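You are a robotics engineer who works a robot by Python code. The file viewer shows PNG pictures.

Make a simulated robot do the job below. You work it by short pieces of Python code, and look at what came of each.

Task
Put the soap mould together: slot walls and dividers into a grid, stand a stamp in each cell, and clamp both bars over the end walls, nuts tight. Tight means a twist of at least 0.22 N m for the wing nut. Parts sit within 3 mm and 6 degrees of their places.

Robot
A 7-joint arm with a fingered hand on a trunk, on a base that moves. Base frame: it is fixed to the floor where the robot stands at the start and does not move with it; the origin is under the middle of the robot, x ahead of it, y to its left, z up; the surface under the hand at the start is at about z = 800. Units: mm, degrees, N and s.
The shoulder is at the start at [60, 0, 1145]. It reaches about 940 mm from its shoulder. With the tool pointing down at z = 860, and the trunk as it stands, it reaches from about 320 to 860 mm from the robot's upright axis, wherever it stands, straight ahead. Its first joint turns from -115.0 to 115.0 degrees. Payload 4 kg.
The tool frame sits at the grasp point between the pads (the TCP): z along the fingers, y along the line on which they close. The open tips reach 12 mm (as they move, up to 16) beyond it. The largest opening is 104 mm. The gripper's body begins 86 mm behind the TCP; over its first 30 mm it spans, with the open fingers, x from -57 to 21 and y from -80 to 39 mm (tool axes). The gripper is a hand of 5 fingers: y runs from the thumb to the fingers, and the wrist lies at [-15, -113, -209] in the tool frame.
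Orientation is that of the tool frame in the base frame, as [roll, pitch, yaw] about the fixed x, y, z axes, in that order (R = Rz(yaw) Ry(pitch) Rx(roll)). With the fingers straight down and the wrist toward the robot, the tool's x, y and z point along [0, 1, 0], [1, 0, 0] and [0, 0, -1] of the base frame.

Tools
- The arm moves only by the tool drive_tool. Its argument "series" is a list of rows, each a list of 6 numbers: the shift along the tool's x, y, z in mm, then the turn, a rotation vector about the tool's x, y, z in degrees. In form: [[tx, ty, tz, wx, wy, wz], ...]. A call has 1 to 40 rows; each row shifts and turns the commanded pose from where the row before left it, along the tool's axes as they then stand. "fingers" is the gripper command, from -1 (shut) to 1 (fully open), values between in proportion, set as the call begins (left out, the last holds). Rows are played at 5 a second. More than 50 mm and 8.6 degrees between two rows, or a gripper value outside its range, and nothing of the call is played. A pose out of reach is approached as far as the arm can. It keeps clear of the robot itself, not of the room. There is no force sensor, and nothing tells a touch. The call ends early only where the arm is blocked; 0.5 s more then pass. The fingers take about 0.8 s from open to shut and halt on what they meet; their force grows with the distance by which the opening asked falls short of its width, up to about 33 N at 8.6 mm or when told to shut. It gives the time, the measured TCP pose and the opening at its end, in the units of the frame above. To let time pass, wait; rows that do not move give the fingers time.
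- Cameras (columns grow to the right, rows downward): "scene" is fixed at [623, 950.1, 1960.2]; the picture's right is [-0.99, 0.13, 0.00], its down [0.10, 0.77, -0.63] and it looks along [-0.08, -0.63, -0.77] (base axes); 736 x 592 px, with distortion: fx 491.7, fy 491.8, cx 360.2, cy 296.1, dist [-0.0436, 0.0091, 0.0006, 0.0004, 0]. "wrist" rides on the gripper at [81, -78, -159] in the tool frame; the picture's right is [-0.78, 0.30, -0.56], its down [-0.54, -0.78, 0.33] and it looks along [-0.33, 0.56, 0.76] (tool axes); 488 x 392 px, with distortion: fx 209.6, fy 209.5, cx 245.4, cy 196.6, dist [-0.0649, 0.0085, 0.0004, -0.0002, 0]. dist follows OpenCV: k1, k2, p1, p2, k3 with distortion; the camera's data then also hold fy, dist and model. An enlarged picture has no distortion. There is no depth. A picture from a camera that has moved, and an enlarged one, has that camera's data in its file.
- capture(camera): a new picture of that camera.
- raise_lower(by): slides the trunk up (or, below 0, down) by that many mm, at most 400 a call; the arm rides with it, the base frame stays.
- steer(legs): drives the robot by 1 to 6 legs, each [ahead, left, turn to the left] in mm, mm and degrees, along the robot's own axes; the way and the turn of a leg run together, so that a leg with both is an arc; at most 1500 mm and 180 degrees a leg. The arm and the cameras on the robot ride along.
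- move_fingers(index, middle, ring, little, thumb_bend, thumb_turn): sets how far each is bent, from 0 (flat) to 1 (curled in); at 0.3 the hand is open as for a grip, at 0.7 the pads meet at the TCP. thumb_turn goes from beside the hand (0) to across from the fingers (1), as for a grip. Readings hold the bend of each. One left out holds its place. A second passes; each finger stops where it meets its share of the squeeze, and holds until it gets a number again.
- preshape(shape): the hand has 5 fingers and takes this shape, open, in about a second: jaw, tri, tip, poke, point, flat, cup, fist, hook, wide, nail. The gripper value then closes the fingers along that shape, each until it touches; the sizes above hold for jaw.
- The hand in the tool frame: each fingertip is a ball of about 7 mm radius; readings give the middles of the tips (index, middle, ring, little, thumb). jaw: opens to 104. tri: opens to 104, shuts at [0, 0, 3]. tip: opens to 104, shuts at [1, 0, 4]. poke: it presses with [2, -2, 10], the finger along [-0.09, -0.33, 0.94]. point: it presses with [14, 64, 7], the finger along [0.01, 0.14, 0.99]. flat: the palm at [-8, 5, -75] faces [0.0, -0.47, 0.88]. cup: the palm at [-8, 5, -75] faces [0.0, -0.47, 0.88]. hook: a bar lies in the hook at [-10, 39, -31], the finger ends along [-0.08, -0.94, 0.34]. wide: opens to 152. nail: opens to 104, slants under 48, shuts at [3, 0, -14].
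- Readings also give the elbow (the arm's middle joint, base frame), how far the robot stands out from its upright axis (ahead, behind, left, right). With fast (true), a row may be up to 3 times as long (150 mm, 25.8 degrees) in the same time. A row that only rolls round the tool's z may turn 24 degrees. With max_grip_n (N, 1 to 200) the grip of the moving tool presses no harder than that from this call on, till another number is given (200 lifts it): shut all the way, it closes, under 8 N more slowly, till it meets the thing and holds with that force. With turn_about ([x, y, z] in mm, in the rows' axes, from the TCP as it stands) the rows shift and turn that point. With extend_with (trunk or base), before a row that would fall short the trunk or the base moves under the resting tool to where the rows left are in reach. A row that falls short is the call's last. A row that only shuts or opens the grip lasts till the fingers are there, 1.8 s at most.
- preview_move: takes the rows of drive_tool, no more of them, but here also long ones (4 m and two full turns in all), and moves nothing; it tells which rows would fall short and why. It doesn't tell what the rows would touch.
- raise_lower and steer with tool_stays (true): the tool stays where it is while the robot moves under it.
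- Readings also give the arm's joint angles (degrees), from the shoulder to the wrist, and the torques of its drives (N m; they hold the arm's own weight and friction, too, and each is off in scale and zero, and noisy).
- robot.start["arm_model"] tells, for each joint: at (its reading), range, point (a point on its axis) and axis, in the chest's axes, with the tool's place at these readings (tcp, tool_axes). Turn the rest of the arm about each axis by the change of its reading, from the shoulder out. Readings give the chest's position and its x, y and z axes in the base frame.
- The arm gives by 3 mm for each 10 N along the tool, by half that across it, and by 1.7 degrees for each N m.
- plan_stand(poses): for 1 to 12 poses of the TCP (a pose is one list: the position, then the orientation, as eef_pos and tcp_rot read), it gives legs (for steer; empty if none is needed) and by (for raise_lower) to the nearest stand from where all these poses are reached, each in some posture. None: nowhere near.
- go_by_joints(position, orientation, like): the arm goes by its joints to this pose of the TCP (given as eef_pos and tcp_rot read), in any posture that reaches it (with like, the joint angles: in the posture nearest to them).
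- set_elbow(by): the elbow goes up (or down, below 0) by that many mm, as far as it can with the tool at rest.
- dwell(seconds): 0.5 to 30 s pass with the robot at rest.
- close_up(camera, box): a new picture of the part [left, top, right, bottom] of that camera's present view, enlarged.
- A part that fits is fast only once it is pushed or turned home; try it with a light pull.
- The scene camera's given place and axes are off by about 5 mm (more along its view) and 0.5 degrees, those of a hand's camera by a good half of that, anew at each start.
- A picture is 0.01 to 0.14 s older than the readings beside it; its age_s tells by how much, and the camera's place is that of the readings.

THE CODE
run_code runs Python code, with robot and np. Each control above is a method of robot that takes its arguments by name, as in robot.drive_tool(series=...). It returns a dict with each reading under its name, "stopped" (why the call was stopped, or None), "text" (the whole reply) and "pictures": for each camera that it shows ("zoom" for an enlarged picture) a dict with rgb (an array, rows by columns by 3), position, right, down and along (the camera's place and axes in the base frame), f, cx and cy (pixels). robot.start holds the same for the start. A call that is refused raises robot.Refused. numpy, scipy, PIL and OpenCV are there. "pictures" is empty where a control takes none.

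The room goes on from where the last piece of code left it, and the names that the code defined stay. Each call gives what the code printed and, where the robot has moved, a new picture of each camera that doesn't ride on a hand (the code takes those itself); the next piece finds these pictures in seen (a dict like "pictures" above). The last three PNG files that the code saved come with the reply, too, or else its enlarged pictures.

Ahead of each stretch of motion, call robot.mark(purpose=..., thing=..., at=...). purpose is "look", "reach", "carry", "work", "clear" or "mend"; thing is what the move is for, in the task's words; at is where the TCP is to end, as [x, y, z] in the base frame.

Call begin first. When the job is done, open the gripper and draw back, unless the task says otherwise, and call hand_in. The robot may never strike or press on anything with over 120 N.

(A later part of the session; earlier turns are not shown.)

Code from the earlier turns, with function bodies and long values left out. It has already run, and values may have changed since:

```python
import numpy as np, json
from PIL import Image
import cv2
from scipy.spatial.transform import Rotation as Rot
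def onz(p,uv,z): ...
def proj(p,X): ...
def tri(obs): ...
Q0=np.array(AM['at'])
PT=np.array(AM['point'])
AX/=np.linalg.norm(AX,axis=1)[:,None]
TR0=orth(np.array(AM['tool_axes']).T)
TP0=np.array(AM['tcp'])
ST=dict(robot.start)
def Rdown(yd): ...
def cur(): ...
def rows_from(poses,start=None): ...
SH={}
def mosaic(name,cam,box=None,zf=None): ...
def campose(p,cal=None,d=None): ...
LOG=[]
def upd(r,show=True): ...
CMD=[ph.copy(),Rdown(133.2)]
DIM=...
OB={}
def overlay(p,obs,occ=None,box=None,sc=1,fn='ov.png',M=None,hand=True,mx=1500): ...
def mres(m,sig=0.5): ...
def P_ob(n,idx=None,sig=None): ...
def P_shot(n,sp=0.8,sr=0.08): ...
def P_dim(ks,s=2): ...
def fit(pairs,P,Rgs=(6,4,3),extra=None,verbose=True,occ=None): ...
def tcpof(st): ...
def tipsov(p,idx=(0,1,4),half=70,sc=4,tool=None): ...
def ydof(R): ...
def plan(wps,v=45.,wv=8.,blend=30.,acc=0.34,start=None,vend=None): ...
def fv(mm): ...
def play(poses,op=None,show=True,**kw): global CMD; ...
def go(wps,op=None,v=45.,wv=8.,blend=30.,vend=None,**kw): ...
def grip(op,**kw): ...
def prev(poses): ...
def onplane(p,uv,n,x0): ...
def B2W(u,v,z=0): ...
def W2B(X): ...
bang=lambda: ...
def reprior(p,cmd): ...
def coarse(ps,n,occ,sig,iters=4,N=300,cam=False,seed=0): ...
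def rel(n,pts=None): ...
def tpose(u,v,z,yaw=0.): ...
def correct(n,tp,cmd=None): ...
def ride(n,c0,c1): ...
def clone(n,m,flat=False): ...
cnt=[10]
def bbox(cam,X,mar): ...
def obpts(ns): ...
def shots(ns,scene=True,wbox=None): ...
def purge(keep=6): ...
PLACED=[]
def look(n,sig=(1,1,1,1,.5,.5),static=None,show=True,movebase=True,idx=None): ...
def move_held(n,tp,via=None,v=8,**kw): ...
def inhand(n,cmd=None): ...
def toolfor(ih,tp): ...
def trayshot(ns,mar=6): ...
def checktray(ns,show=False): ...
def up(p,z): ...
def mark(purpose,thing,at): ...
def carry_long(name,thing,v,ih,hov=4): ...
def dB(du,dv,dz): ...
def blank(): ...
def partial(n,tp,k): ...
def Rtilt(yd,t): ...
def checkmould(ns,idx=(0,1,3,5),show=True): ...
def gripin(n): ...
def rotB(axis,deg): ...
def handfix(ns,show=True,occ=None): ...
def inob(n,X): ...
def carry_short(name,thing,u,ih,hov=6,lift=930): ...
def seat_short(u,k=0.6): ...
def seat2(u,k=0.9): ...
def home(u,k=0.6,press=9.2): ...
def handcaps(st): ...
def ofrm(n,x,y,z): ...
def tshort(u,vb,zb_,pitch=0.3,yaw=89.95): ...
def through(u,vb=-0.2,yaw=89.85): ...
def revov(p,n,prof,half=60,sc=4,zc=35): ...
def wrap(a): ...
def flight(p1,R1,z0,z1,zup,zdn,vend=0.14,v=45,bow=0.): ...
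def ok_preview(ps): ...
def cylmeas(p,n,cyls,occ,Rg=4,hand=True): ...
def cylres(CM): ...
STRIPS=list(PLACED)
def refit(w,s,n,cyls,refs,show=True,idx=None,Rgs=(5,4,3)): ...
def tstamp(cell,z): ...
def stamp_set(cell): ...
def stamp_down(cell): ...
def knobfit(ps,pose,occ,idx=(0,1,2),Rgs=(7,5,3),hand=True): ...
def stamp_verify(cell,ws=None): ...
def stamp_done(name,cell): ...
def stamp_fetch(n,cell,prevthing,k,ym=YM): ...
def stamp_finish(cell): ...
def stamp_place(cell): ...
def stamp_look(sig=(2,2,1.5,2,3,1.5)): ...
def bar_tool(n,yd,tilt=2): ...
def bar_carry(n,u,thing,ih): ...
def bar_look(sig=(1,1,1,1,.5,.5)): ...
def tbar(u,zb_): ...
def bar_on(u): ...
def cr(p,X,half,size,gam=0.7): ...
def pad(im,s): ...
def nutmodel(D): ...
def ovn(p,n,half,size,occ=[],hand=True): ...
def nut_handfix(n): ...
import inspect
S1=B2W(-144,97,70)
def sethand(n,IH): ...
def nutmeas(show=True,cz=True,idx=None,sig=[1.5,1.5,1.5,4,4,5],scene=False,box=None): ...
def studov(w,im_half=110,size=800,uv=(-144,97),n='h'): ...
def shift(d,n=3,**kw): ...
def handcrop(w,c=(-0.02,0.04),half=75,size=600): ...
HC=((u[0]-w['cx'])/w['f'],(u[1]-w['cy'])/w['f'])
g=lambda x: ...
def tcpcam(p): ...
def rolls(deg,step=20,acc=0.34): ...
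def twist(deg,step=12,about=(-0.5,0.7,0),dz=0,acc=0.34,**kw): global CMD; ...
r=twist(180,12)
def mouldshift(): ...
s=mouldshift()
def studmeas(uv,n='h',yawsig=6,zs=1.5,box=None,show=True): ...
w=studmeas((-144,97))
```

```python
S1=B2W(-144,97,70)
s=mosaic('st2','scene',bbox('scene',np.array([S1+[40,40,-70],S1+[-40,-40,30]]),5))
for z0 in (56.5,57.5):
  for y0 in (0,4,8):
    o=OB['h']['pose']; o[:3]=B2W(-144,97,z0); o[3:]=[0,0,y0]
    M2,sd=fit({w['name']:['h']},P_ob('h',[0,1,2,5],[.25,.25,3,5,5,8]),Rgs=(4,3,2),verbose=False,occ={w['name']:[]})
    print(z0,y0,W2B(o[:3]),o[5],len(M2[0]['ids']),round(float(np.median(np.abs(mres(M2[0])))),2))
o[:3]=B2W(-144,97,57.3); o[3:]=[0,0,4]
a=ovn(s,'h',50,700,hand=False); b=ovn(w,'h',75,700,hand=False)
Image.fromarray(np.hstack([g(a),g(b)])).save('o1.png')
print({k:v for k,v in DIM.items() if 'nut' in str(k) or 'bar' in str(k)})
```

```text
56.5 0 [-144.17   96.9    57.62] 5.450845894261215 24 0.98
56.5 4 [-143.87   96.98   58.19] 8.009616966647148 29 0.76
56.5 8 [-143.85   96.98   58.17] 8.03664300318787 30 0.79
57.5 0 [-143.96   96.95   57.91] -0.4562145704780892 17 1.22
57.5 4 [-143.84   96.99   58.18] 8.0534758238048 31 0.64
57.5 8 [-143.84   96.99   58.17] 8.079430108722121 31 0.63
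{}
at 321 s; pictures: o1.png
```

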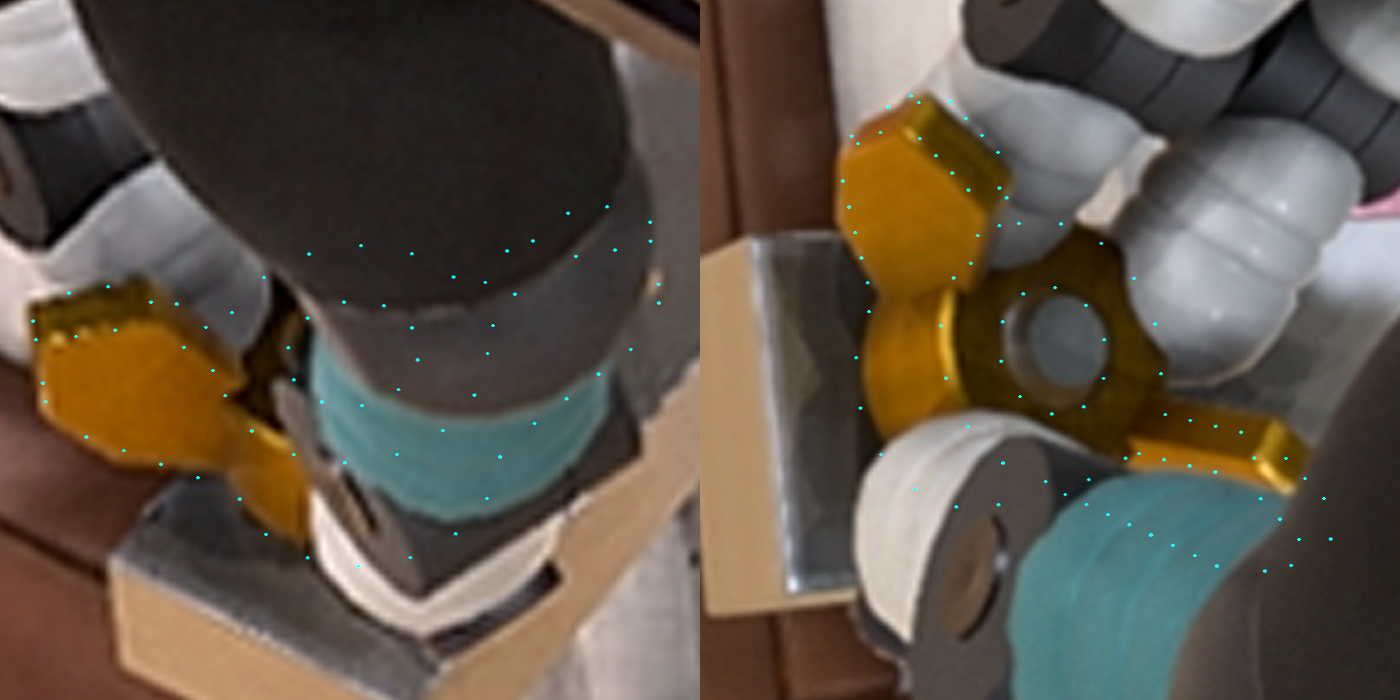

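```python
def topcrop(p,uv=(-144,97),half=9,size=600,z=70,gain=2.2):
    """rectified view of the plane z_b=z around the stud, camera toward the left"""
    R,C=campose(p); S=B2W(uv[0],uv[1],z); e1=(S-C)*[1,1,0]; e1/=np.linalg.norm(e1); e2=np.array([e1[1],-e1[0],0])
    t=np.linspace(-half,half,size); X=S+t[None,:,None]*e1+t[:,None,None]*e2
    u=proj(p,X.reshape(-1,3)).reshape(size,size,2).astype(np.float32)
    im=cv2.remap(p['rgb'],u[...,0],u[...,1],cv2.INTER_CUBIC); im=np.clip(im.astype(float)*gain,0,255).astype(np.uint8)
    for k in range(-half,half+1):
        x=int((k+half)/(2*half)*size); cv2.line(im,(x,0),(x,14 if k else 30),(255,255,255),1); cv2.line(im,(0,x),(14 if k else 30,x),(255,255,255),1)
    print('tan',np.linalg.norm((S-C)[:2])/(C-S)[2])
    return im
Image.fromarray(np.hstack([topcrop(SH['w120']),topcrop(SH['w121']),topcrop(w)])).save('o1.png')
```

```text
tan 0.7003689052732479
tan 0.7079981181952438
tan 0.6969085047783874
at 321 s; pictures: o1.png
```

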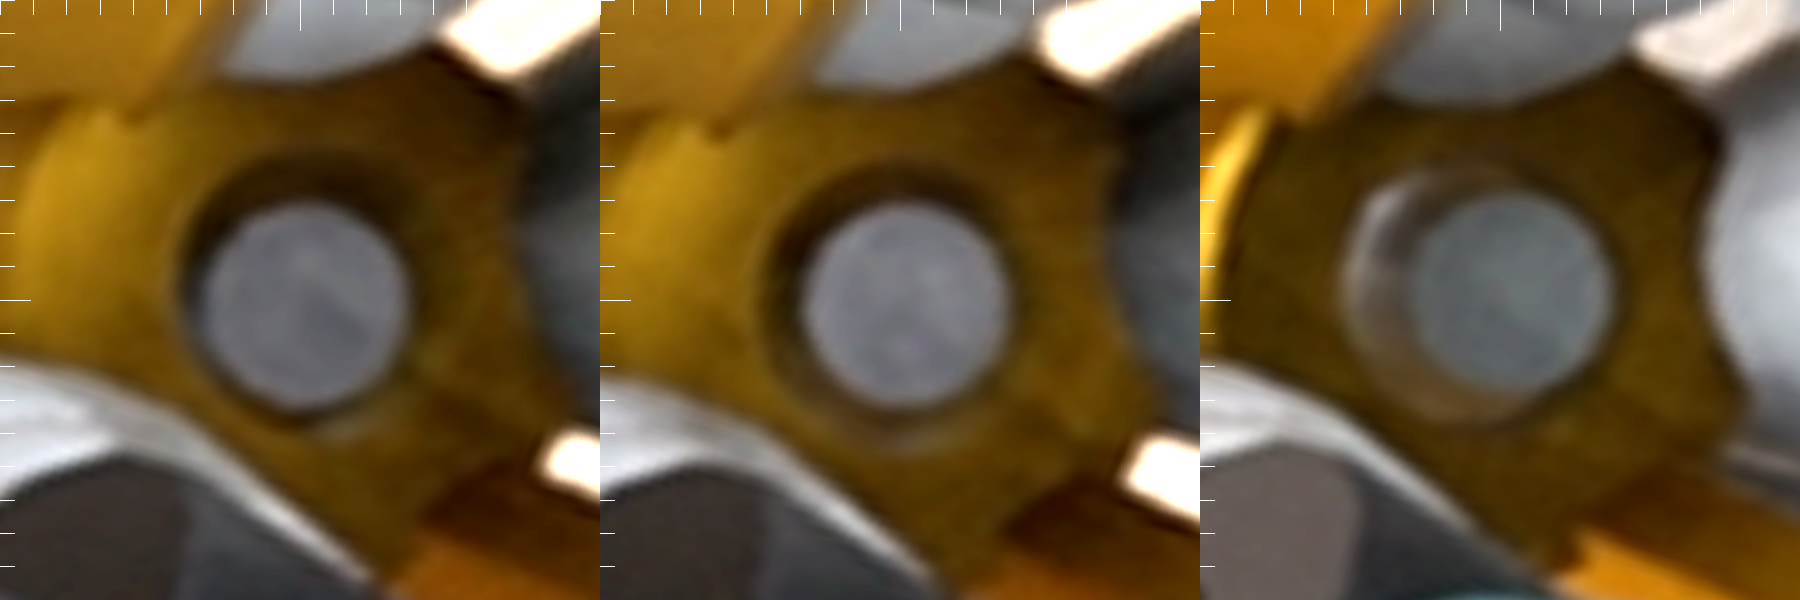

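```python
THB=np.array([0,-28.,2.8])
def ease(n,acc=0.34,dec=None):
    k=np.arange(n); sp=np.minimum(1,np.minimum((k+1)*acc,(n-k)*(dec or acc))); return np.cumsum(sp)/sp.sum()
def orbit(c,th0,th1,z0,z1,y0,y1,Rr=19.5,step=30,n=None):
    if n is None:
        n=3
        while max(np.diff(np.r_[0,ease(n)])*abs(th1-th0))>step or max(np.diff(np.r_[0,ease(n)])*abs(y1-y0))>8.5: n+=1
    ps=[]
    for k,e in enumerate(ease(n)):
        th=np.radians(th0+(th1-th0)*e); R=Rdown(y0+(y1-y0)*e)
        p=np.array([c[0]+Rr*np.cos(th),c[1]+Rr*np.sin(th),0])-R@THB; p[2]=z0+(z1-z0)*e
        ps.append((p,R))
    return ps
KN=[B2W(u,v,65) for u in(-95,0,95) for v in(-32.5,32.5)]
def knobclear(ps,yf=27,dz=1.5):
    best=1e9
    for p,R in ps:
        for L,r_ in (((8.5,yf,3.7),7.5),((-9,yf,3.7),7.5),((8.5,yf+10,-16),10.5),((-9,yf+10,-16),10.5),((0,-yf-1,2.8),7.5),((0,-yf-11,-16),11)):
            X=p+[0,0,dz]+R@np.array(L)
            for K in KN:
                h=max(0,np.linalg.norm((X-K)[:2])-11.5); v=max(0,X[2]-K[2]); best=min(best,np.hypot(h,v)-r_)
    return best
C1=np.array([649.0,164.8])
ps=orbit(C1,110,34-338,904.6,903.2,-70,45)
ps[0]=((ps[0][0]+CMD[0])/2,ps[0][1])
print(len(ps),knobclear(ps)); ok_preview(ps)
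print(np.array(rows_from(ps)).round(1))
```

```text
16 26.609718483711177
[[  2.4   4.2  -2.7   0.    0.   -2.8]
 [ 11.2   6.9  -2.7   0.    0.   -5.6]
 [  9.9   7.7   0.1   0.    0.   -8.2]
 [  3.8   9.6   0.1   0.    0.   -8.2]
 [ -2.2   7.5   0.1   0.    0.   -8.2]
 [ -5.6   2.1   0.1   0.    0.   -8.2]
 [ -5.1  -4.3   0.1   0.    0.   -8.2]
 [ -0.7  -9.    0.1   0.    0.   -8.2]
 [  5.6 -10.1   0.1   0.    0.   -8.2]
 [ 11.2  -7.1   0.1   0.    0.   -8.2]
 [ 13.9  -1.2   0.1   0.    0.   -8.2]
 [ 12.4   5.    0.1   0.    0.   -8.2]
 [  7.4   9.    0.1   0.    0.   -8.2]
 [  1.    9.2   0.1   0.    0.   -8.2]
 [ -2.5   4.2   0.1   0.    0.   -5.6]
 [ -1.9   1.1   0.    0.    0.   -2.8]]
at 321 s; pictures: scene
```

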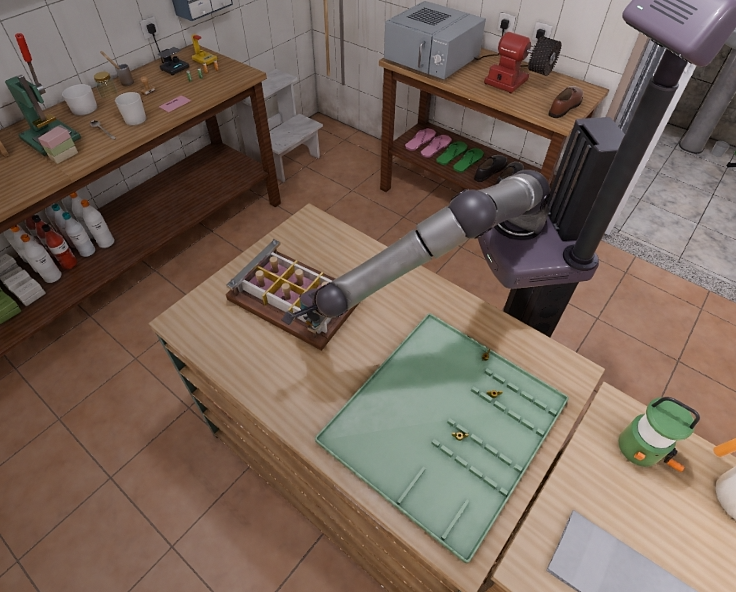

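```python
mark('work','first wing nut',ps[-1][0])
r=play(ps,op=41)
o=OB['h']['pose']; o[:3]=B2W(-144,97,56.3); o[3:]=[0,0,29]
w=studmeas((-144,97),yawsig=10,show=False)
s=mosaic('st3','scene',bbox('scene',np.array([S1+[40,40,-70],S1+[-40,-40,30]]),5))
Image.fromarray(np.hstack([studov(w,size=600),topcrop(w),ovn(s,'h',70,600)])).save('o1.png')
```

```text
t 324.9 pos [679.8, 202.4, 904.8] rot [179.8, 0.0, 135.0] yd 45.0 open 39.8 stopped None 
 q [14.8, 66.6, 47.1, 73.9, -41.4, 23.8, -13.1] tau [1.51, -17.92, 3.16, -6.58, -0.21, -0.79, -0.08] 
 tips [[7.6, 26.2, 4.6], [-9.5, 27.5, 4.2], [-24.9, -6.9, -54.5], [-36.2, -8.3, -62.2], [-1.2, -23.5, 1.9]] bend [0.55, 0.54, 0.95, 0.96, 0.55, 1.0]
 cmd [679.7  200.77 903.2 ] meas-cmd [0.1  1.63 1.6 ] rot err [ 0.14 -0.14  0.  ]
cam d [ 0.41 -1.44  0.08  0.08  0.07 -0.05] refs 396 | nut [-143.95   96.86   57.95] yaw 24.7 rel hand 69.7 57 0.64 tcpcam-cmd [1.67 3.87 2.41]
tan 0.5475514046389103
at 325 s; pictures: scene, o1.png
```

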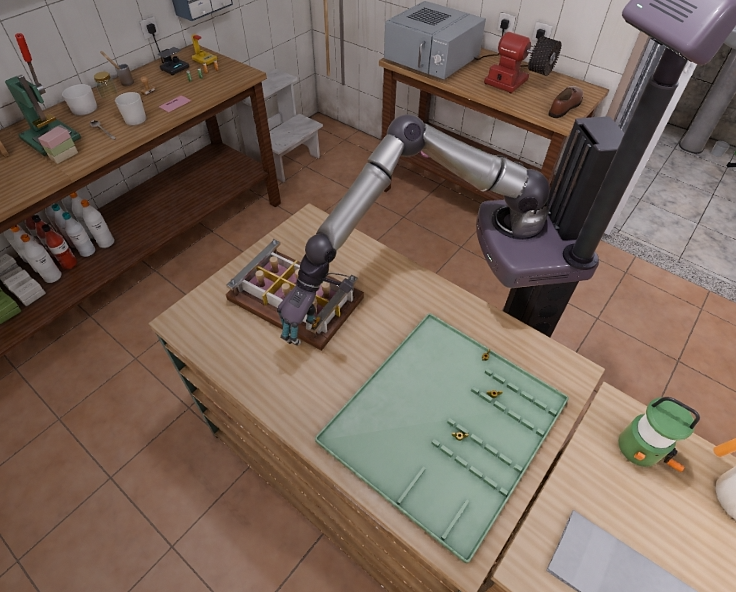

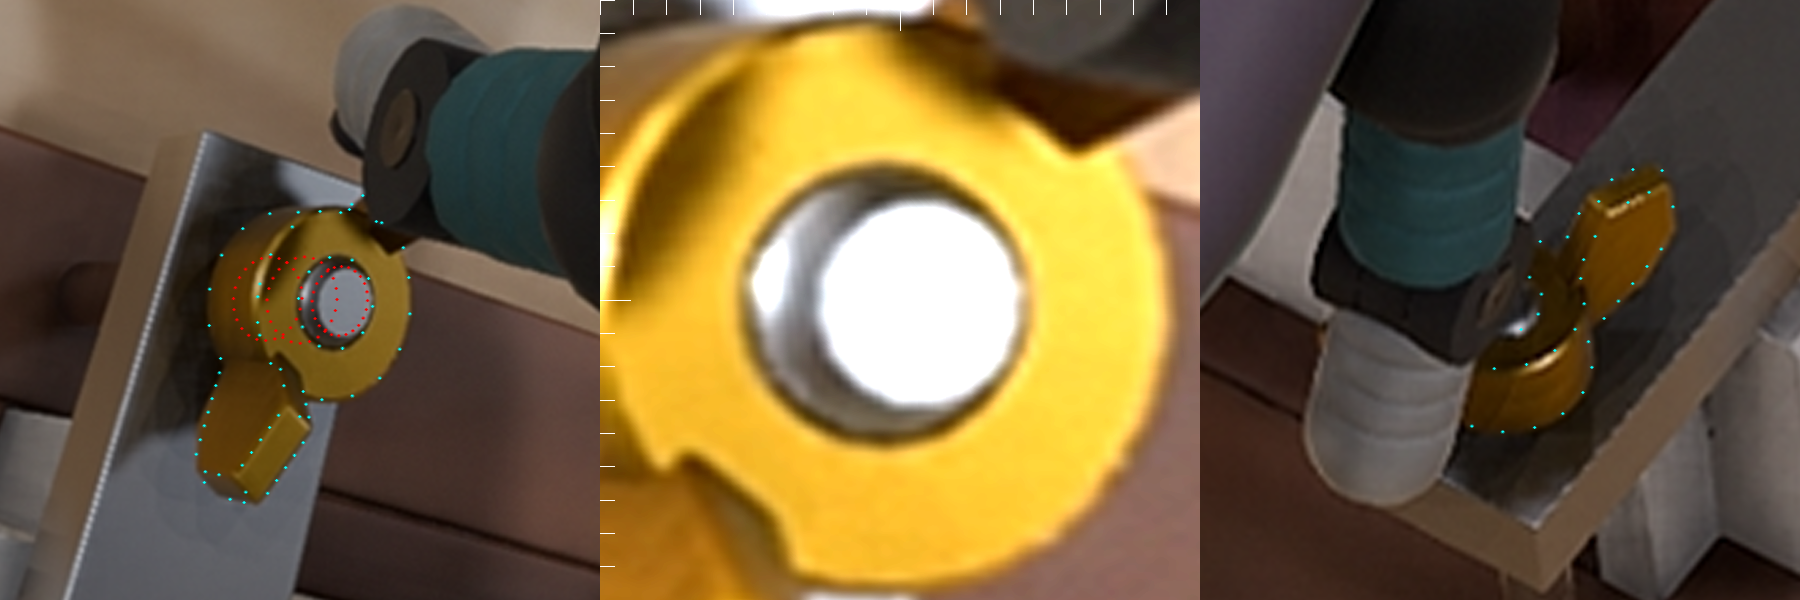

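```python
def avgshot(name,cam,box,k=4,zf=None):
    L=[mosaic(name,cam,box,zf) for i in range(k)]; p=L[-1]
    if all(l['rgb'].shape==p['rgb'].shape for l in L): p['rgb']=np.mean([l['rgb'] for l in L],0).astype(np.uint8)
    return p
s=avgshot('st4','scene',bbox('scene',np.array([S1+[40,40,-70],S1+[-40,-40,30]]),5))
o=OB['h']['pose']; o[:3]=B2W(-144,97,57.3)
print('bar',W2B(OB['mB2']['pose'][:3]),OB['mB2']['pose'][3:])
M2,sd=fit({s['name']:['h']},P_ob('h',[0,1,2,5],[.1,.1,3,5,5,8]),Rgs=(4,3,2),verbose=True,occ={s['name']:[]})
print('scene only',W2B(o[:3]),o[5],sd)
u=proj(s,B2W(-144,97,58))[0]
im=overlay(s,['h','mB2'],['h','mB2','base'],box=[u[0]-60,u[1]-60,u[0]+60,u[1]+60],sc=7,fn=None)
raw=cv2.warpAffine(s['rgb'],np.array([[7,0,-int(u[0]-60)*7],[0,7,-int(u[1]-60)*7]],float),im.shape[1::-1],flags=cv2.INTER_CUBIC)
Image.fromarray(np.hstack([g(im),np.clip(raw*2.5,0,255).astype(np.uint8)])).save('o1.png')
```

```text
bar [-144.12   -0.98   54.16] [ 0.    0.   51.04]
   st4 h 30 / 30 med|r| 0.61
scene only [-143.99   97.     57.8 ] 23.570523925840114 {(('ob', 'h'), 0): np.float64(0.06916398247932128), (('ob', 'h'), 1): np.float64(0.09987365897353381), (('ob', 'h'), 2): np.float64(0.20833079170185054), (('ob', 'h'), 5): np.float64(0.809440906094222)}
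at 325 s; pictures: o1.png
```

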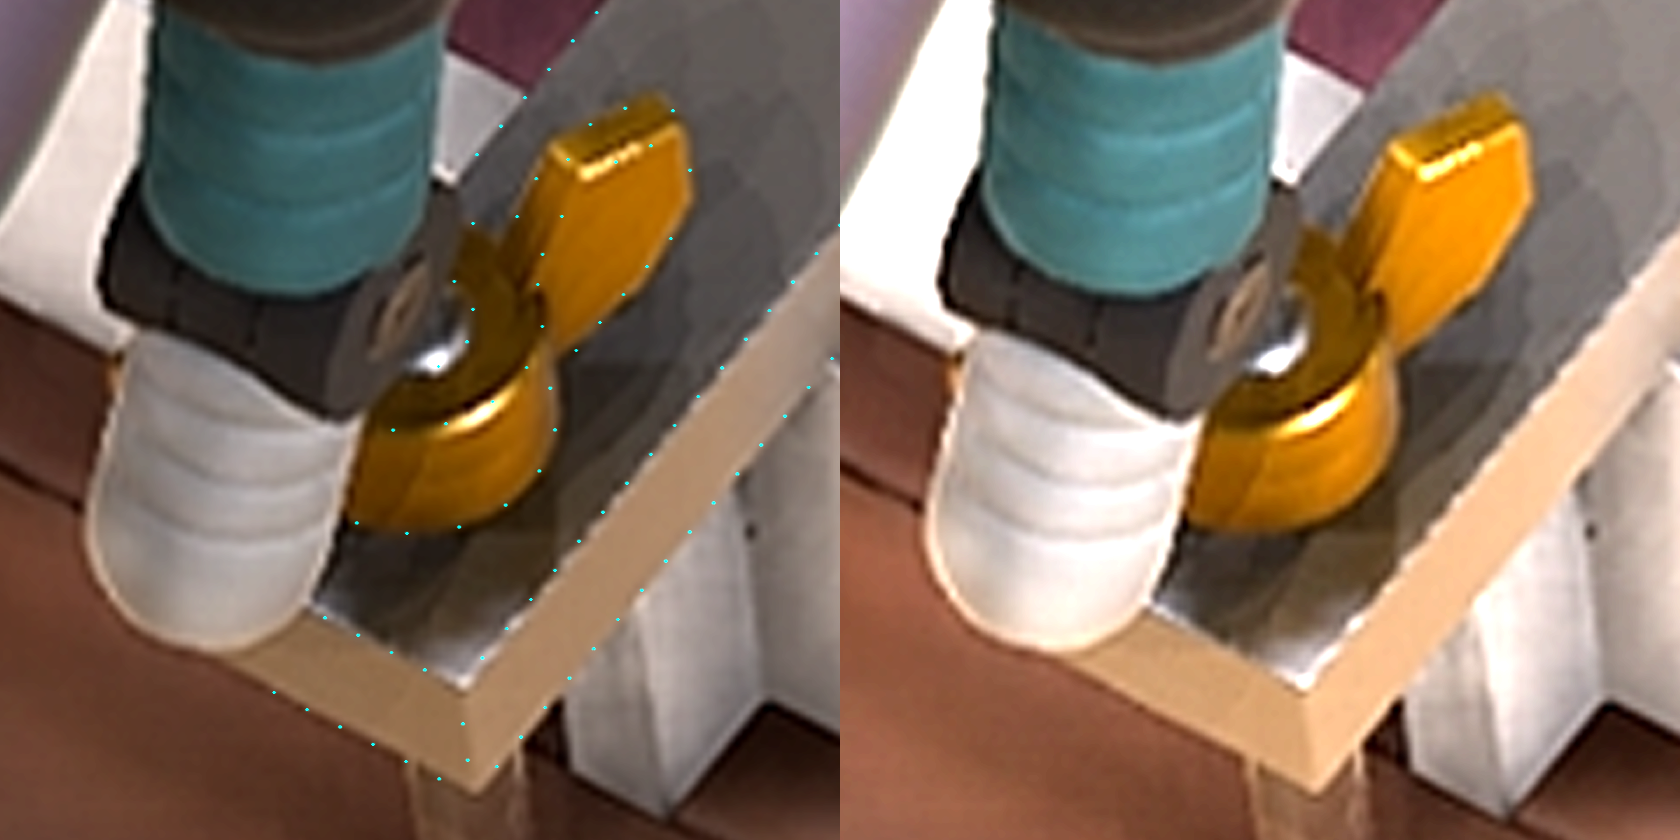

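```python
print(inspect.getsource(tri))
u0=proj(w,ofrm('h',0,0,4))[0]
def ballov(p,X,r_=7.2,half=60,size=600,gain=1.5):
    R,C=campose(p); d=(X-C)/np.linalg.norm(X-C); a=np.cross(d,[0,0,1.]); a/=np.linalg.norm(a); b=np.cross(d,a); t=np.linspace(0,2*np.pi,36,endpoint=False)
    u=proj(p,X+r_*(np.cos(t)[:,None]*a+np.sin(t)[:,None]*b)); c=u.mean(0); sc=size/(2*half)
    im=cv2.warpAffine(p['rgb'],np.array([[sc,0,-(c[0]-half)*sc],[0,sc,-(c[1]-half)*sc]],float),(size,size),flags=cv2.INTER_CUBIC); im=np.clip(im*gain,0,255).astype(np.uint8)
    for v in (u-c+half)*sc: cv2.circle(im,(int(v[0]*16),int(v[1]*16)),18,(0,255,255),-1,cv2.LINE_AA,4)
    return im
uw=np.array([394,67])/(600/220)+np.array([int(u0[0]-110),int(u0[1]-110)]); us=np.array([205,538])/7+np.array([int(u[0]-60),int(u[1]-60)])
def ray(p,uv):
    X0=onz(p,np.array([uv]),900.); X1=onz(p,np.array([uv]),800.); X0=np.array(X0).reshape(3); X1=np.array(X1).reshape(3); d=X1-X0; return X0,d/np.linalg.norm(d)
def tri2(obs):
    A=np.zeros((3,3));b=np.zeros(3)
    for p,uv in obs: X0,d=ray(p,uv); M=np.eye(3)-np.outer(d,d); A+=M;b+=M@X0
    return np.linalg.solve(A,b)
X=tri2([(w,uw),(s,us)]); d=X-S1
print(X,'R',np.hypot(*d[:2]),'ang',np.degrees(np.arctan2(d[1],d[0])),'z_b',W2B(X)[2],'in cmd tool',CMD[1].T@(X-CMD[0]))
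Image.fromarray(np.hstack([ballov(w,X),ballov(s,X,half=45)])).save('o1.png')
```

```text
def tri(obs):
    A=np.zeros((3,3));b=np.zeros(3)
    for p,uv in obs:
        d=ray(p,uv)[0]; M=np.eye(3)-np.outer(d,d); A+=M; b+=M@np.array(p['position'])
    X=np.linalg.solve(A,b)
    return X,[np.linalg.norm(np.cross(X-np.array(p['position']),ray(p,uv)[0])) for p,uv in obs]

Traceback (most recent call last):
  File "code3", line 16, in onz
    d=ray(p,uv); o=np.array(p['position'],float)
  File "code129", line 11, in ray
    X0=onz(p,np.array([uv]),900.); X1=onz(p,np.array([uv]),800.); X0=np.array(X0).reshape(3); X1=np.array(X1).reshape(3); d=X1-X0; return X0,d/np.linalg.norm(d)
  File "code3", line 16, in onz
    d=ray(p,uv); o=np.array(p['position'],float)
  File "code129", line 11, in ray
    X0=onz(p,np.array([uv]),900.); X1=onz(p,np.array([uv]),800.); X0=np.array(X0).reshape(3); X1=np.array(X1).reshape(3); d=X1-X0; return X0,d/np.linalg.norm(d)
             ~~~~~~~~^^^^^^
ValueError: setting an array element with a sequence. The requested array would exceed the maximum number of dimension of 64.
at 325 s; pictures: none, as the robot has not moved
```

```python
def ray(p,uv):
    uv=np.atleast_2d(np.array(uv,float)); d=((uv[:,0]-p['cx'])/p['f'])[:,None]*np.array(p['right'])+((uv[:,1]-p['cy'])/p['f'])[:,None]*np.array(p['down'])+np.array(p['along'])
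    return d/np.linalg.norm(d,axis=1)[:,None]
print(tri([(w,proj(w,S1)[0]),(s,proj(s,S1)[0])]),S1)
X,e=tri([(w,uw),(s,us)]); d=X-S1
print(X,e,'R',np.hypot(*d[:2]),'ang',np.degrees(np.arctan2(d[1],d[0])),'z_b',W2B(X)[2],'in cmd tool',CMD[1].T@(X-CMD[0]))
Image.fromarray(np.hstack([ballov(w,X),ballov(s,X,half=45)])).save('o1.png')
```

```text
(array([649.33, 166.94, 900.17]), [np.float64(2.652904342794851e-13), np.float64(2.346136366938233e-13)]) [649.33 166.94 900.17]
[662.68 185.27 902.45] [np.float64(0.5675171235461076), np.float64(0.5675171235462212)] R 22.67292745430681 ang 53.95093862388579 z_b 72.28239333549503 in cmd tool [  1.08 -22.99   0.75]
at 325 s; pictures: o1.png
```

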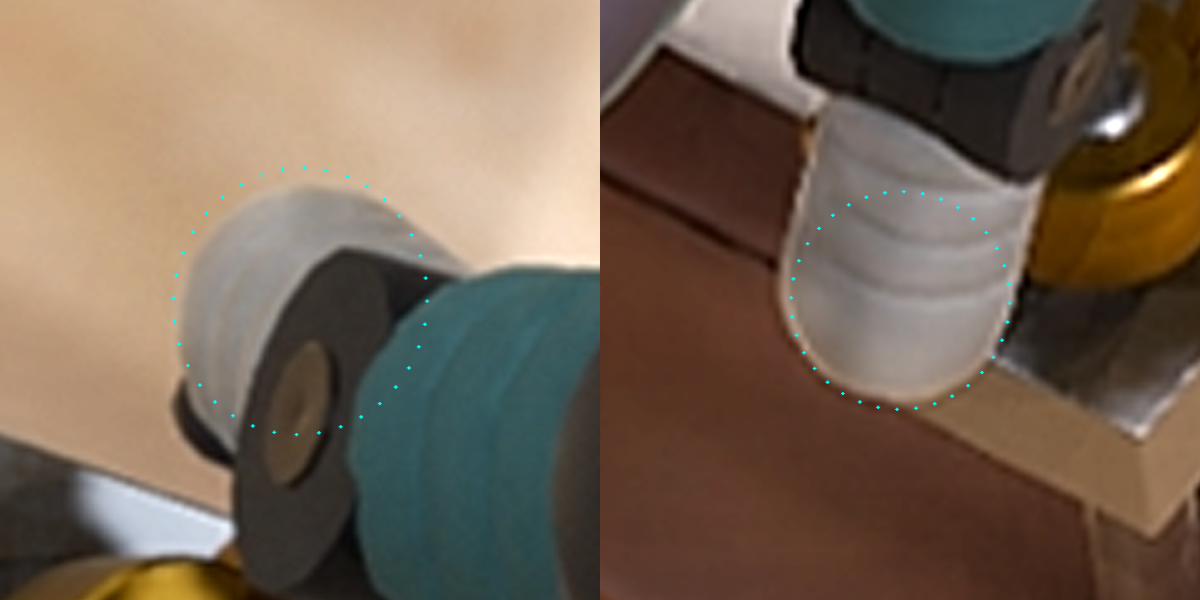

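```python
THB=np.array([1.1,-23.6,0])
w_prev,s_prev=w,s
ps=orbit(S1[:2],54,54-360,903.2,902.7,45,45,Rr=19)
mark('work','first wing nut',ps[-1][0])
r=play(ps)
o=OB['h']['pose']; o[:3]=B2W(-144,97,56.8); o[3:]=[0,0,25]
w=studmeas((-144,97),yawsig=8,show=False)
s=avgshot('st5','scene',bbox('scene',np.array([S1+[40,40,-70],S1+[-40,-40,30]]),5))
o[:2]=S1[:2]
M2,sd=fit({s['name']:['h']},P_ob('h',[0,1,2,5],[.1,.1,3,5,5,8]),Rgs=(4,3,2),verbose=True,occ={s['name']:[]})
print('scene only',W2B(o[:3]),o[5])
Image.fromarray(np.hstack([studov(w,size=600),topcrop(w,gain=1.2),ovn(s,'h',70,600)])).save('o1.png')
```

```text
t 328.7 pos [676.8, 200.1, 902.0] rot [-179.9, -0.2, 135.0] yd 45.0 open 41.3 stopped None 
 q [15.3, 66.1, 47.3, 74.6, -41.4, 24.0, -12.9] tau [1.42, -17.85, 3.14, -6.97, -0.24, -1.38, -0.16] 
 tips [[7.6, 26.2, 4.6], [-9.5, 27.5, 4.2], [-24.9, -6.9, -54.5], [-36.2, -8.3, -62.2], [0.7, -28.1, 3.2]] bend [0.55, 0.54, 0.95, 0.96, 0.54, 1.0]
 cmd [677.97 198.22 902.7 ] meas-cmd [-1.17  1.88 -0.7 ] rot err [0.07 0.21 0.  ]
cam d [-0.94 -0.2  -1.12 -0.04  0.04 -0.08] refs 451 | nut [-143.92   96.72   57.36] yaw 28.8 rel hand 73.8 43 0.42 tcpcam-cmd [-0.95  3.28  1.3 ]
   st5 h 22 / 22 med|r| 0.77
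scene only [-143.99   97.01   57.27] 28.14577671533035
tan 0.5618827350305069
at 329 s; pictures: scene, o1.png
```

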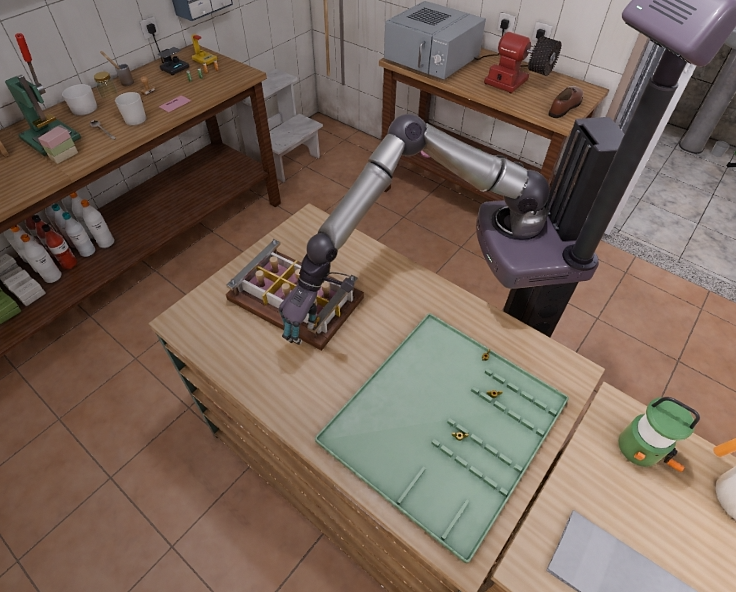

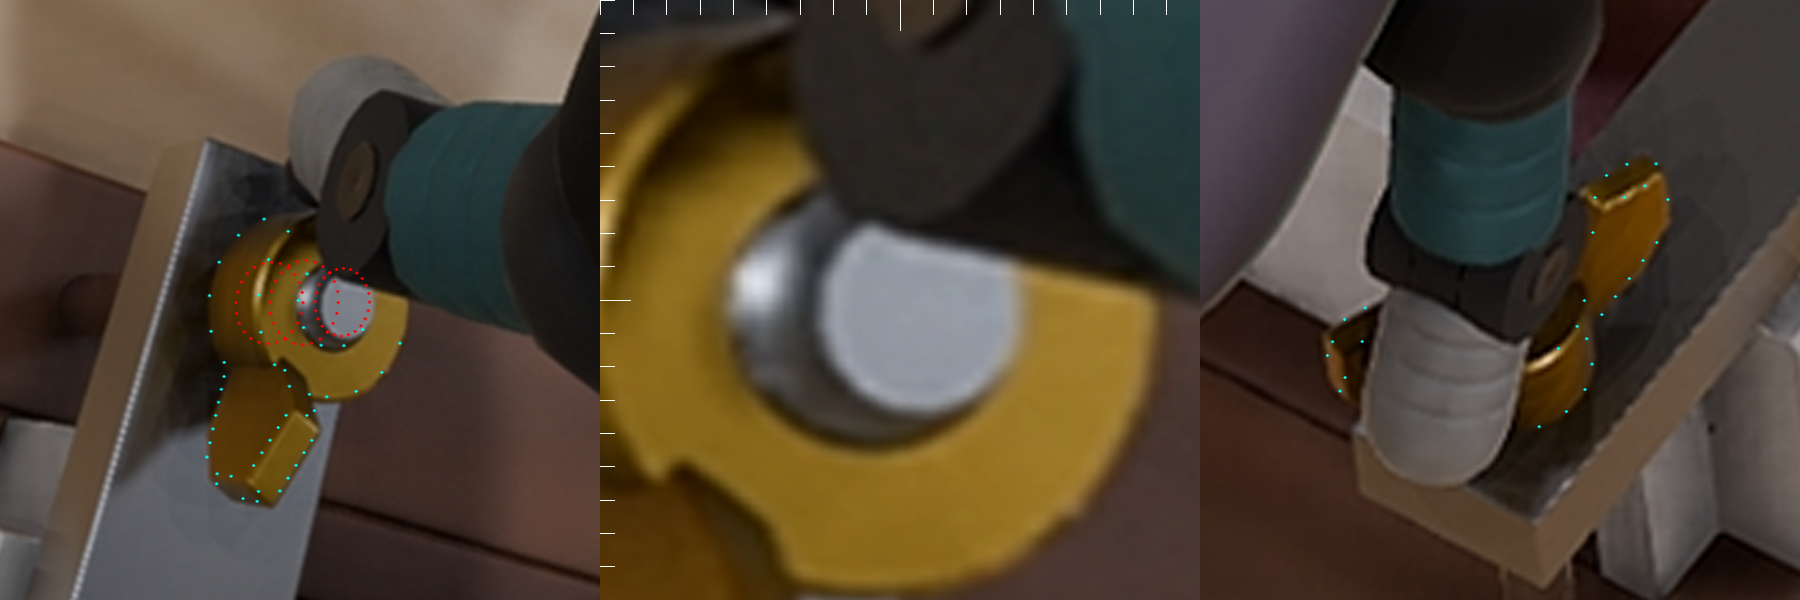

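```python
def look_nut(yaw,z,uv=(-144,97),n='h'):
    o=OB[n]['pose']; o[:3]=B2W(uv[0],uv[1],z); o[3:]=[0,0,yaw]
    w=studmeas(uv,n=n,yawsig=10,zs=0.7,show=False); S=B2W(uv[0],uv[1],70)
    s=mosaic('s%d'%cnt[0],'scene',bbox('scene',np.array([S+[40,40,-70],S+[-40,-40,30]]),5))
    return w,s,np.hstack([studov(w,size=500,uv=uv,n=n),topcrop(w,uv,gain=1.4,size=500),ovn(s,n,70,500)])
ps=orbit(S1[:2],54,54-120,902.7,902.5,45,45,Rr=19)
r=play(ps)
w,s,im=look_nut(28-120,57.0); Image.fromarray(im).save('o1.png')
```

```text
t 330.8 pos [675.4, 166.2, 903.3] rot [179.9, -0.1, 135.3] yd 45.3 open 41.8 stopped None 
 q [20.3, 66.1, 49.3, 76.5, -40.8, 24.4, -17.1] tau [-0.84, -16.08, 4.24, -3.98, 0.33, -0.53, 0.08] 
 tips [[7.6, 26.2, 4.6], [-9.5, 27.5, 4.2], [-24.9, -6.9, -54.5], [-36.2, -8.3, -62.2], [-3.2, -30.8, 3.3]] bend [0.55, 0.54, 0.95, 0.96, 0.54, 1.0]
 cmd [674.53 165.49 902.5 ] meas-cmd [0.87 0.71 0.8 ] rot err [0.14 0.   0.3 ]
cam d [ 1.24 -0.5  -0.39  0.04  0.07 -0.02] refs 648 | nut [-143.87   96.88   56.62] yaw -91.8 rel hand -46.8 66 0.8 tcpcam-cmd [2.35 2.2  2.89]
tan 0.5170946539522782
at 331 s; pictures: scene, o1.png
```

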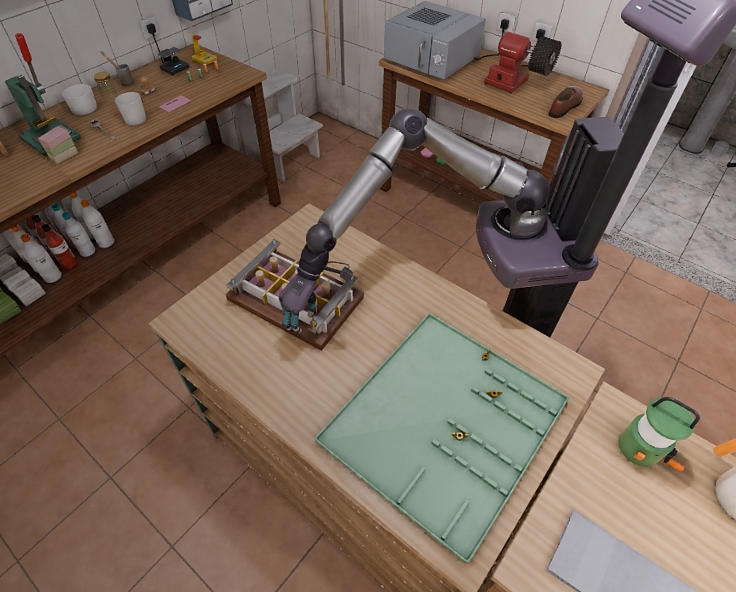

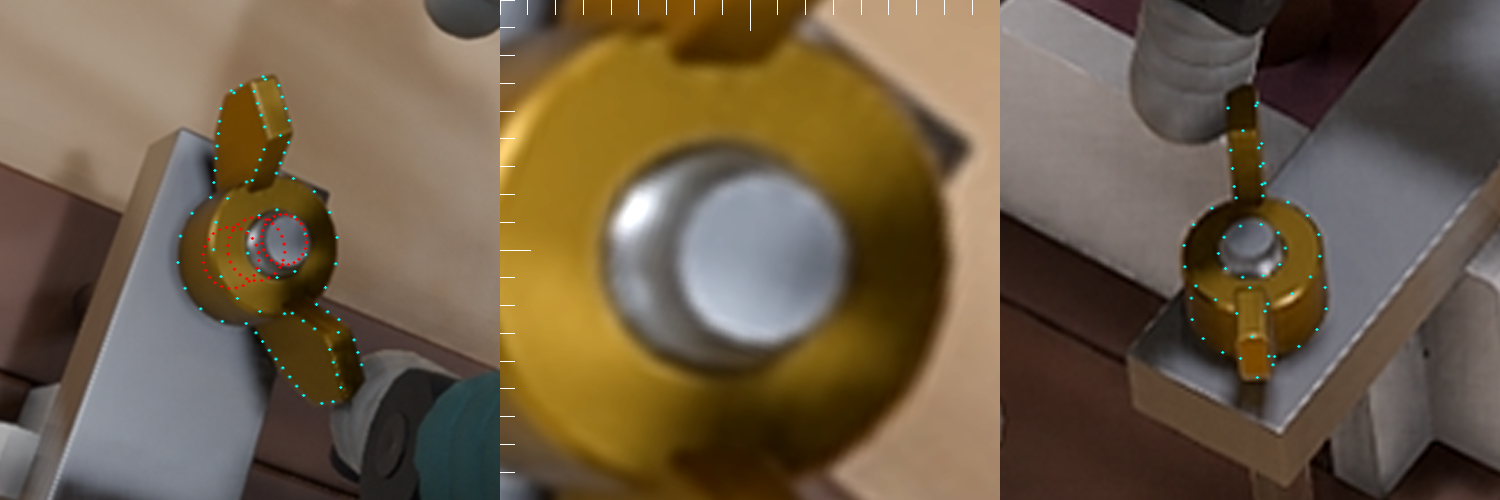

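```python
def fkall(q,chest):
    R=np.eye(3);t=np.zeros(3);pts=[];axs=[]
    for i in range(7):
        pts.append(R@PT[i]+t); axs.append(R@AX[i])
        Ri=Rot.from_rotvec(AX[i]*np.radians(q[i]-Q0[i])).as_matrix()
        t=R@(PT[i]-Ri@PT[i])+t; R=R@Ri
    cp,cR=chest
    return cR@(R@TP0+t)+cp,cR@R@TR0,np.array(pts)@cR.T+cp,np.array(axs)@cR.T
def geo(l): return fkall(l['joint angles'],(np.array(l['chest position']),np.array(l['chest axes']).T))
LL=[l for l in LOG if 'joint angles' in l and 'joint torques' in l]; print(len(LL))
def feats(l,j,lprev=None):
    p,R,P,A=geo(l); gz=np.array([0,0,9.81]); f=[]
    for k in range(3): f.append(A[j]@np.cross(R[:,k],gz))           # hand's first moment about the wrist
    for i in range(j,6): 
        d=(P[i+1]-P[i]); 
        if i<5: f.append(A[j]@np.cross(d/1000,gz))
    f.append(1.)
    return f
WM={}
for j in (4,5,6):
    F=np.array([feats(l,j) for l in LL]); y=np.array([l['joint torques'][j] for l in LL]); wgt=np.ones(len(y))
    for it in range(20):
        c=np.linalg.solve((F*wgt[:,None]).T@F+1e-3*np.eye(F.shape[1]),(F*wgt[:,None]).T@y); e=y-F@c; sg=1.48*np.median(np.abs(e)); wgt=1/(1+(e/(2*sg))**2)
    WM[j]=c; print(j,c.round(3),'sigma',sg.round(3),'last',e[-9:].round(2))
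    dq=np.r_[0,np.diff([l['joint angles'][j] for l in LL])]; m=np.abs(dq)>1; print('  friction',np.median(e[m]*np.sign(dq[m])).round(3))
u0=proj(w,ofrm('h',0,0,4))[0]; uw=np.array([380,398])/(500/220)+np.array([int(u0[0]-110),int(u0[1]-110)])
u1=proj(s,ofrm('h',0,0,11))[0]; us=np.array([190,85])/(500/140)+np.array([int(u1[0]-70),int(u1[1]-70)])
X,e=tri([(w,uw),(s,us)]); d=X-S1
print(X,e,'R',np.hypot(*d[:2]),'ang',np.degrees(np.arctan2(d[1],d[0])),'z_b',W2B(X)[2],'in cmd tool',CMD[1].T@(X-CMD[0]),'in cam tool',CMD[1].T@(X-tcpcam(w)))
Image.fromarray(np.hstack([ballov(w,X),ballov(s,X,half=45)])).save('o1.png')
Image.fromarray(np.hstack([g(handcrop(p_,(HC[0]+.0,HC[1]+.1),110)) for p_ in (w_prev,SH['w%d'%(cnt[0]-1)],w)])).save('o2.png')
```

```text
142
4 [-0.    0.06  0.06  0.01  0.03] sigma 0.051 last [ 0.01 -0.02 -0.01 -0.03 -0.25 -0.1  -0.29 -0.32  0.23]
  friction 0.018
5 [ 0.    0.11  0.08 -0.04] sigma 0.128 last [-0.04  0.11 -0.06  0.12  0.53  0.84  0.26 -0.33  0.5 ]
  friction -0.004
6 [ 0.01 -0.01  0.01 -0.03] sigma 0.035 last [-0.03 -0.02 -0.03 -0.01 -0.02 -0.   -0.1  -0.18  0.06]
  friction 0.013
[654.58 144.37 902.85] [np.float64(0.876408798093081), np.float64(0.876408798093003)] R 23.172871828920766 ang -76.90542300799467 z_b 72.6852906776762 in cmd tool [ -0.83 -29.04  -0.35] in cam tool [ -0.73 -32.25   2.53]
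at 331 s; pictures: o1.png, o2.png
```

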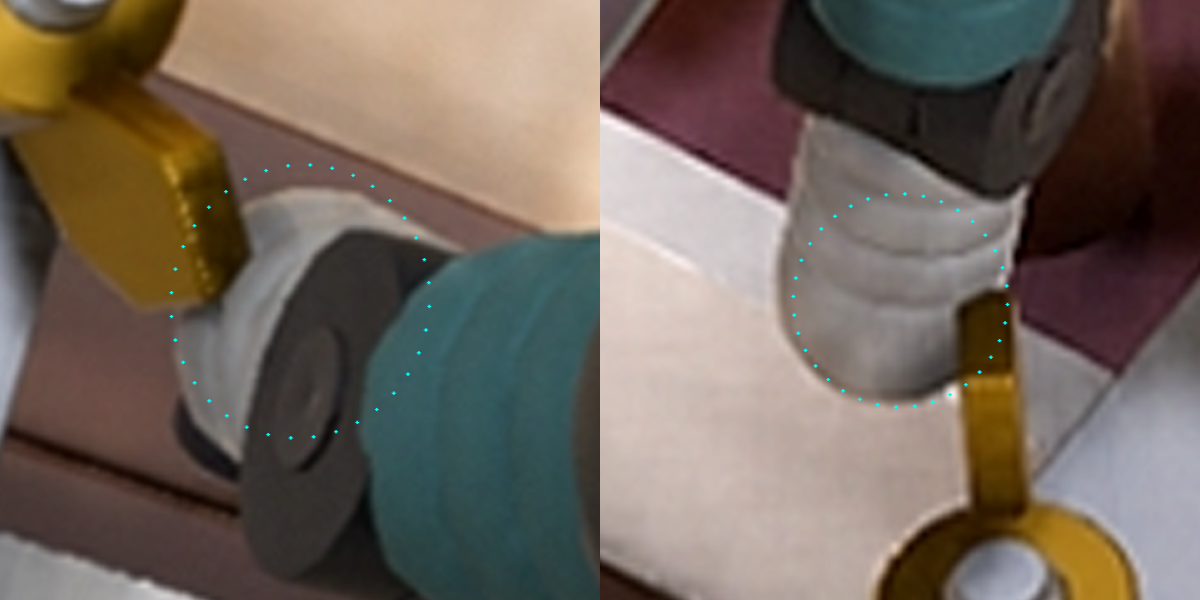

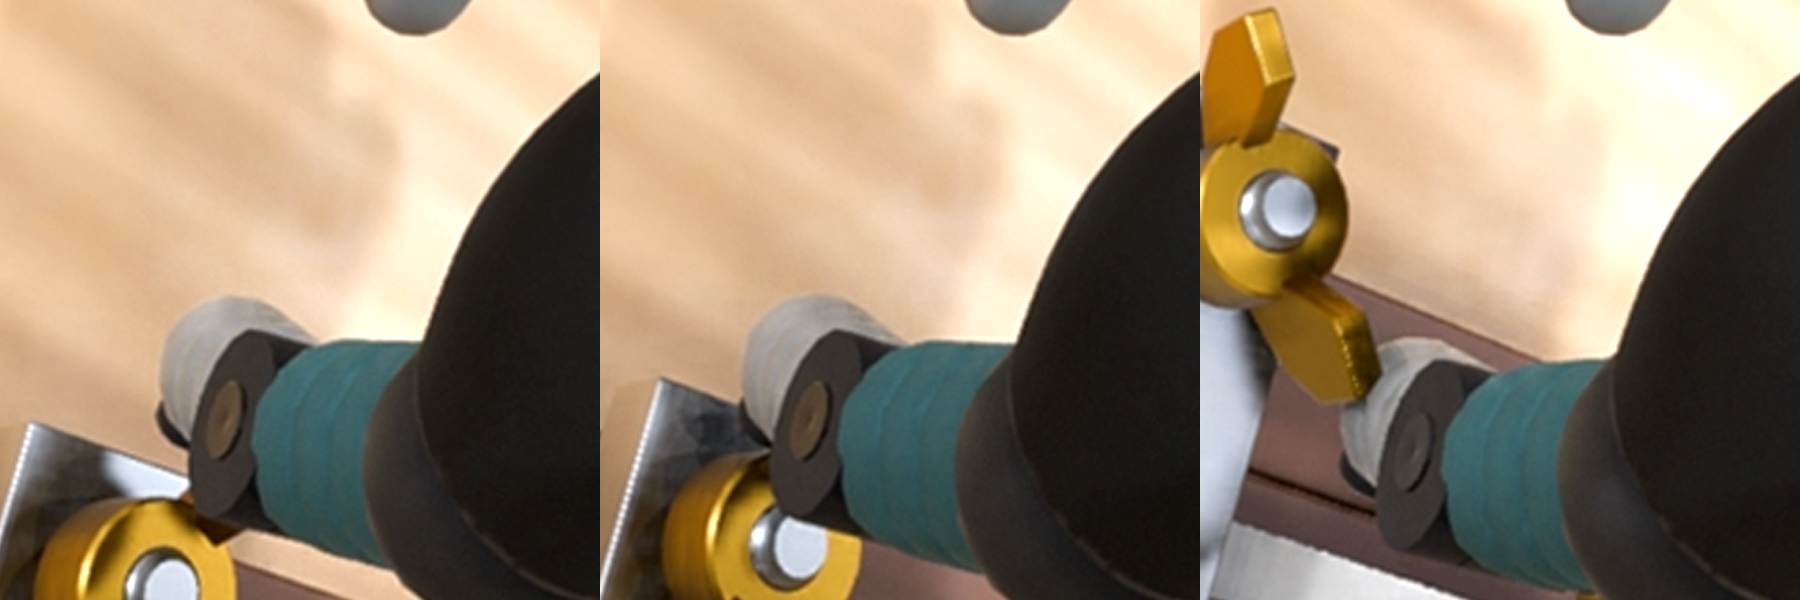

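```python
THB=np.array([1.3,-24.2,0])
ps=orbit(S1[:2],-66,-686,902.3,900.6,45,45,Rr=14.5)
print(len(ps),knobclear(ps))
mark('work','first wing nut',ps[-1][0])
r=play(ps)
def wres(l):
    return np.array([l['joint torques'][j]-np.dot(feats(l,j),WM[j]) for j in(4,5,6)])
print('wrist residual',wres(ST))
w,s,im=look_nut(30,54.8); Image.fromarray(im).save('o1.png')
```

```text
23 39.45185849548873
t 336.3 pos [677.1, 196.9, 901.3] rot [-179.9, -0.4, 135.1] yd 45.1 open 38.8 stopped None 
 q [16.0, 66.8, 47.7, 74.5, -41.7, 24.1, -13.6] tau [1.84, -18.82, 2.54, -8.06, -0.4, -1.54, -0.2] 
 tips [[7.6, 26.2, 4.6], [-9.5, 27.5, 4.2], [-24.9, -6.9, -54.5], [-36.2, -8.3, -62.2], [2.7, -25.0, 3.9]] bend [0.55, 0.54, 0.95, 0.96, 0.56, 1.0]
 cmd [679.39 191.24 900.6 ] meas-cmd [-2.29  5.66  0.7 ] rot err [0.21 0.35 0.1 ]
wrist residual [-0.48 -0.5  -0.22]
cam d [-1.85 -1.86 -0.29 -0.09  0.06 -0.11] refs 514 | nut [-143.91   96.71   55.22] yaw 21.6 rel hand 66.6 39 0.57 tcpcam-cmd [-1.51  6.92  1.12]
tan 0.5523804200798496
at 337 s; pictures: scene, o1.png
```

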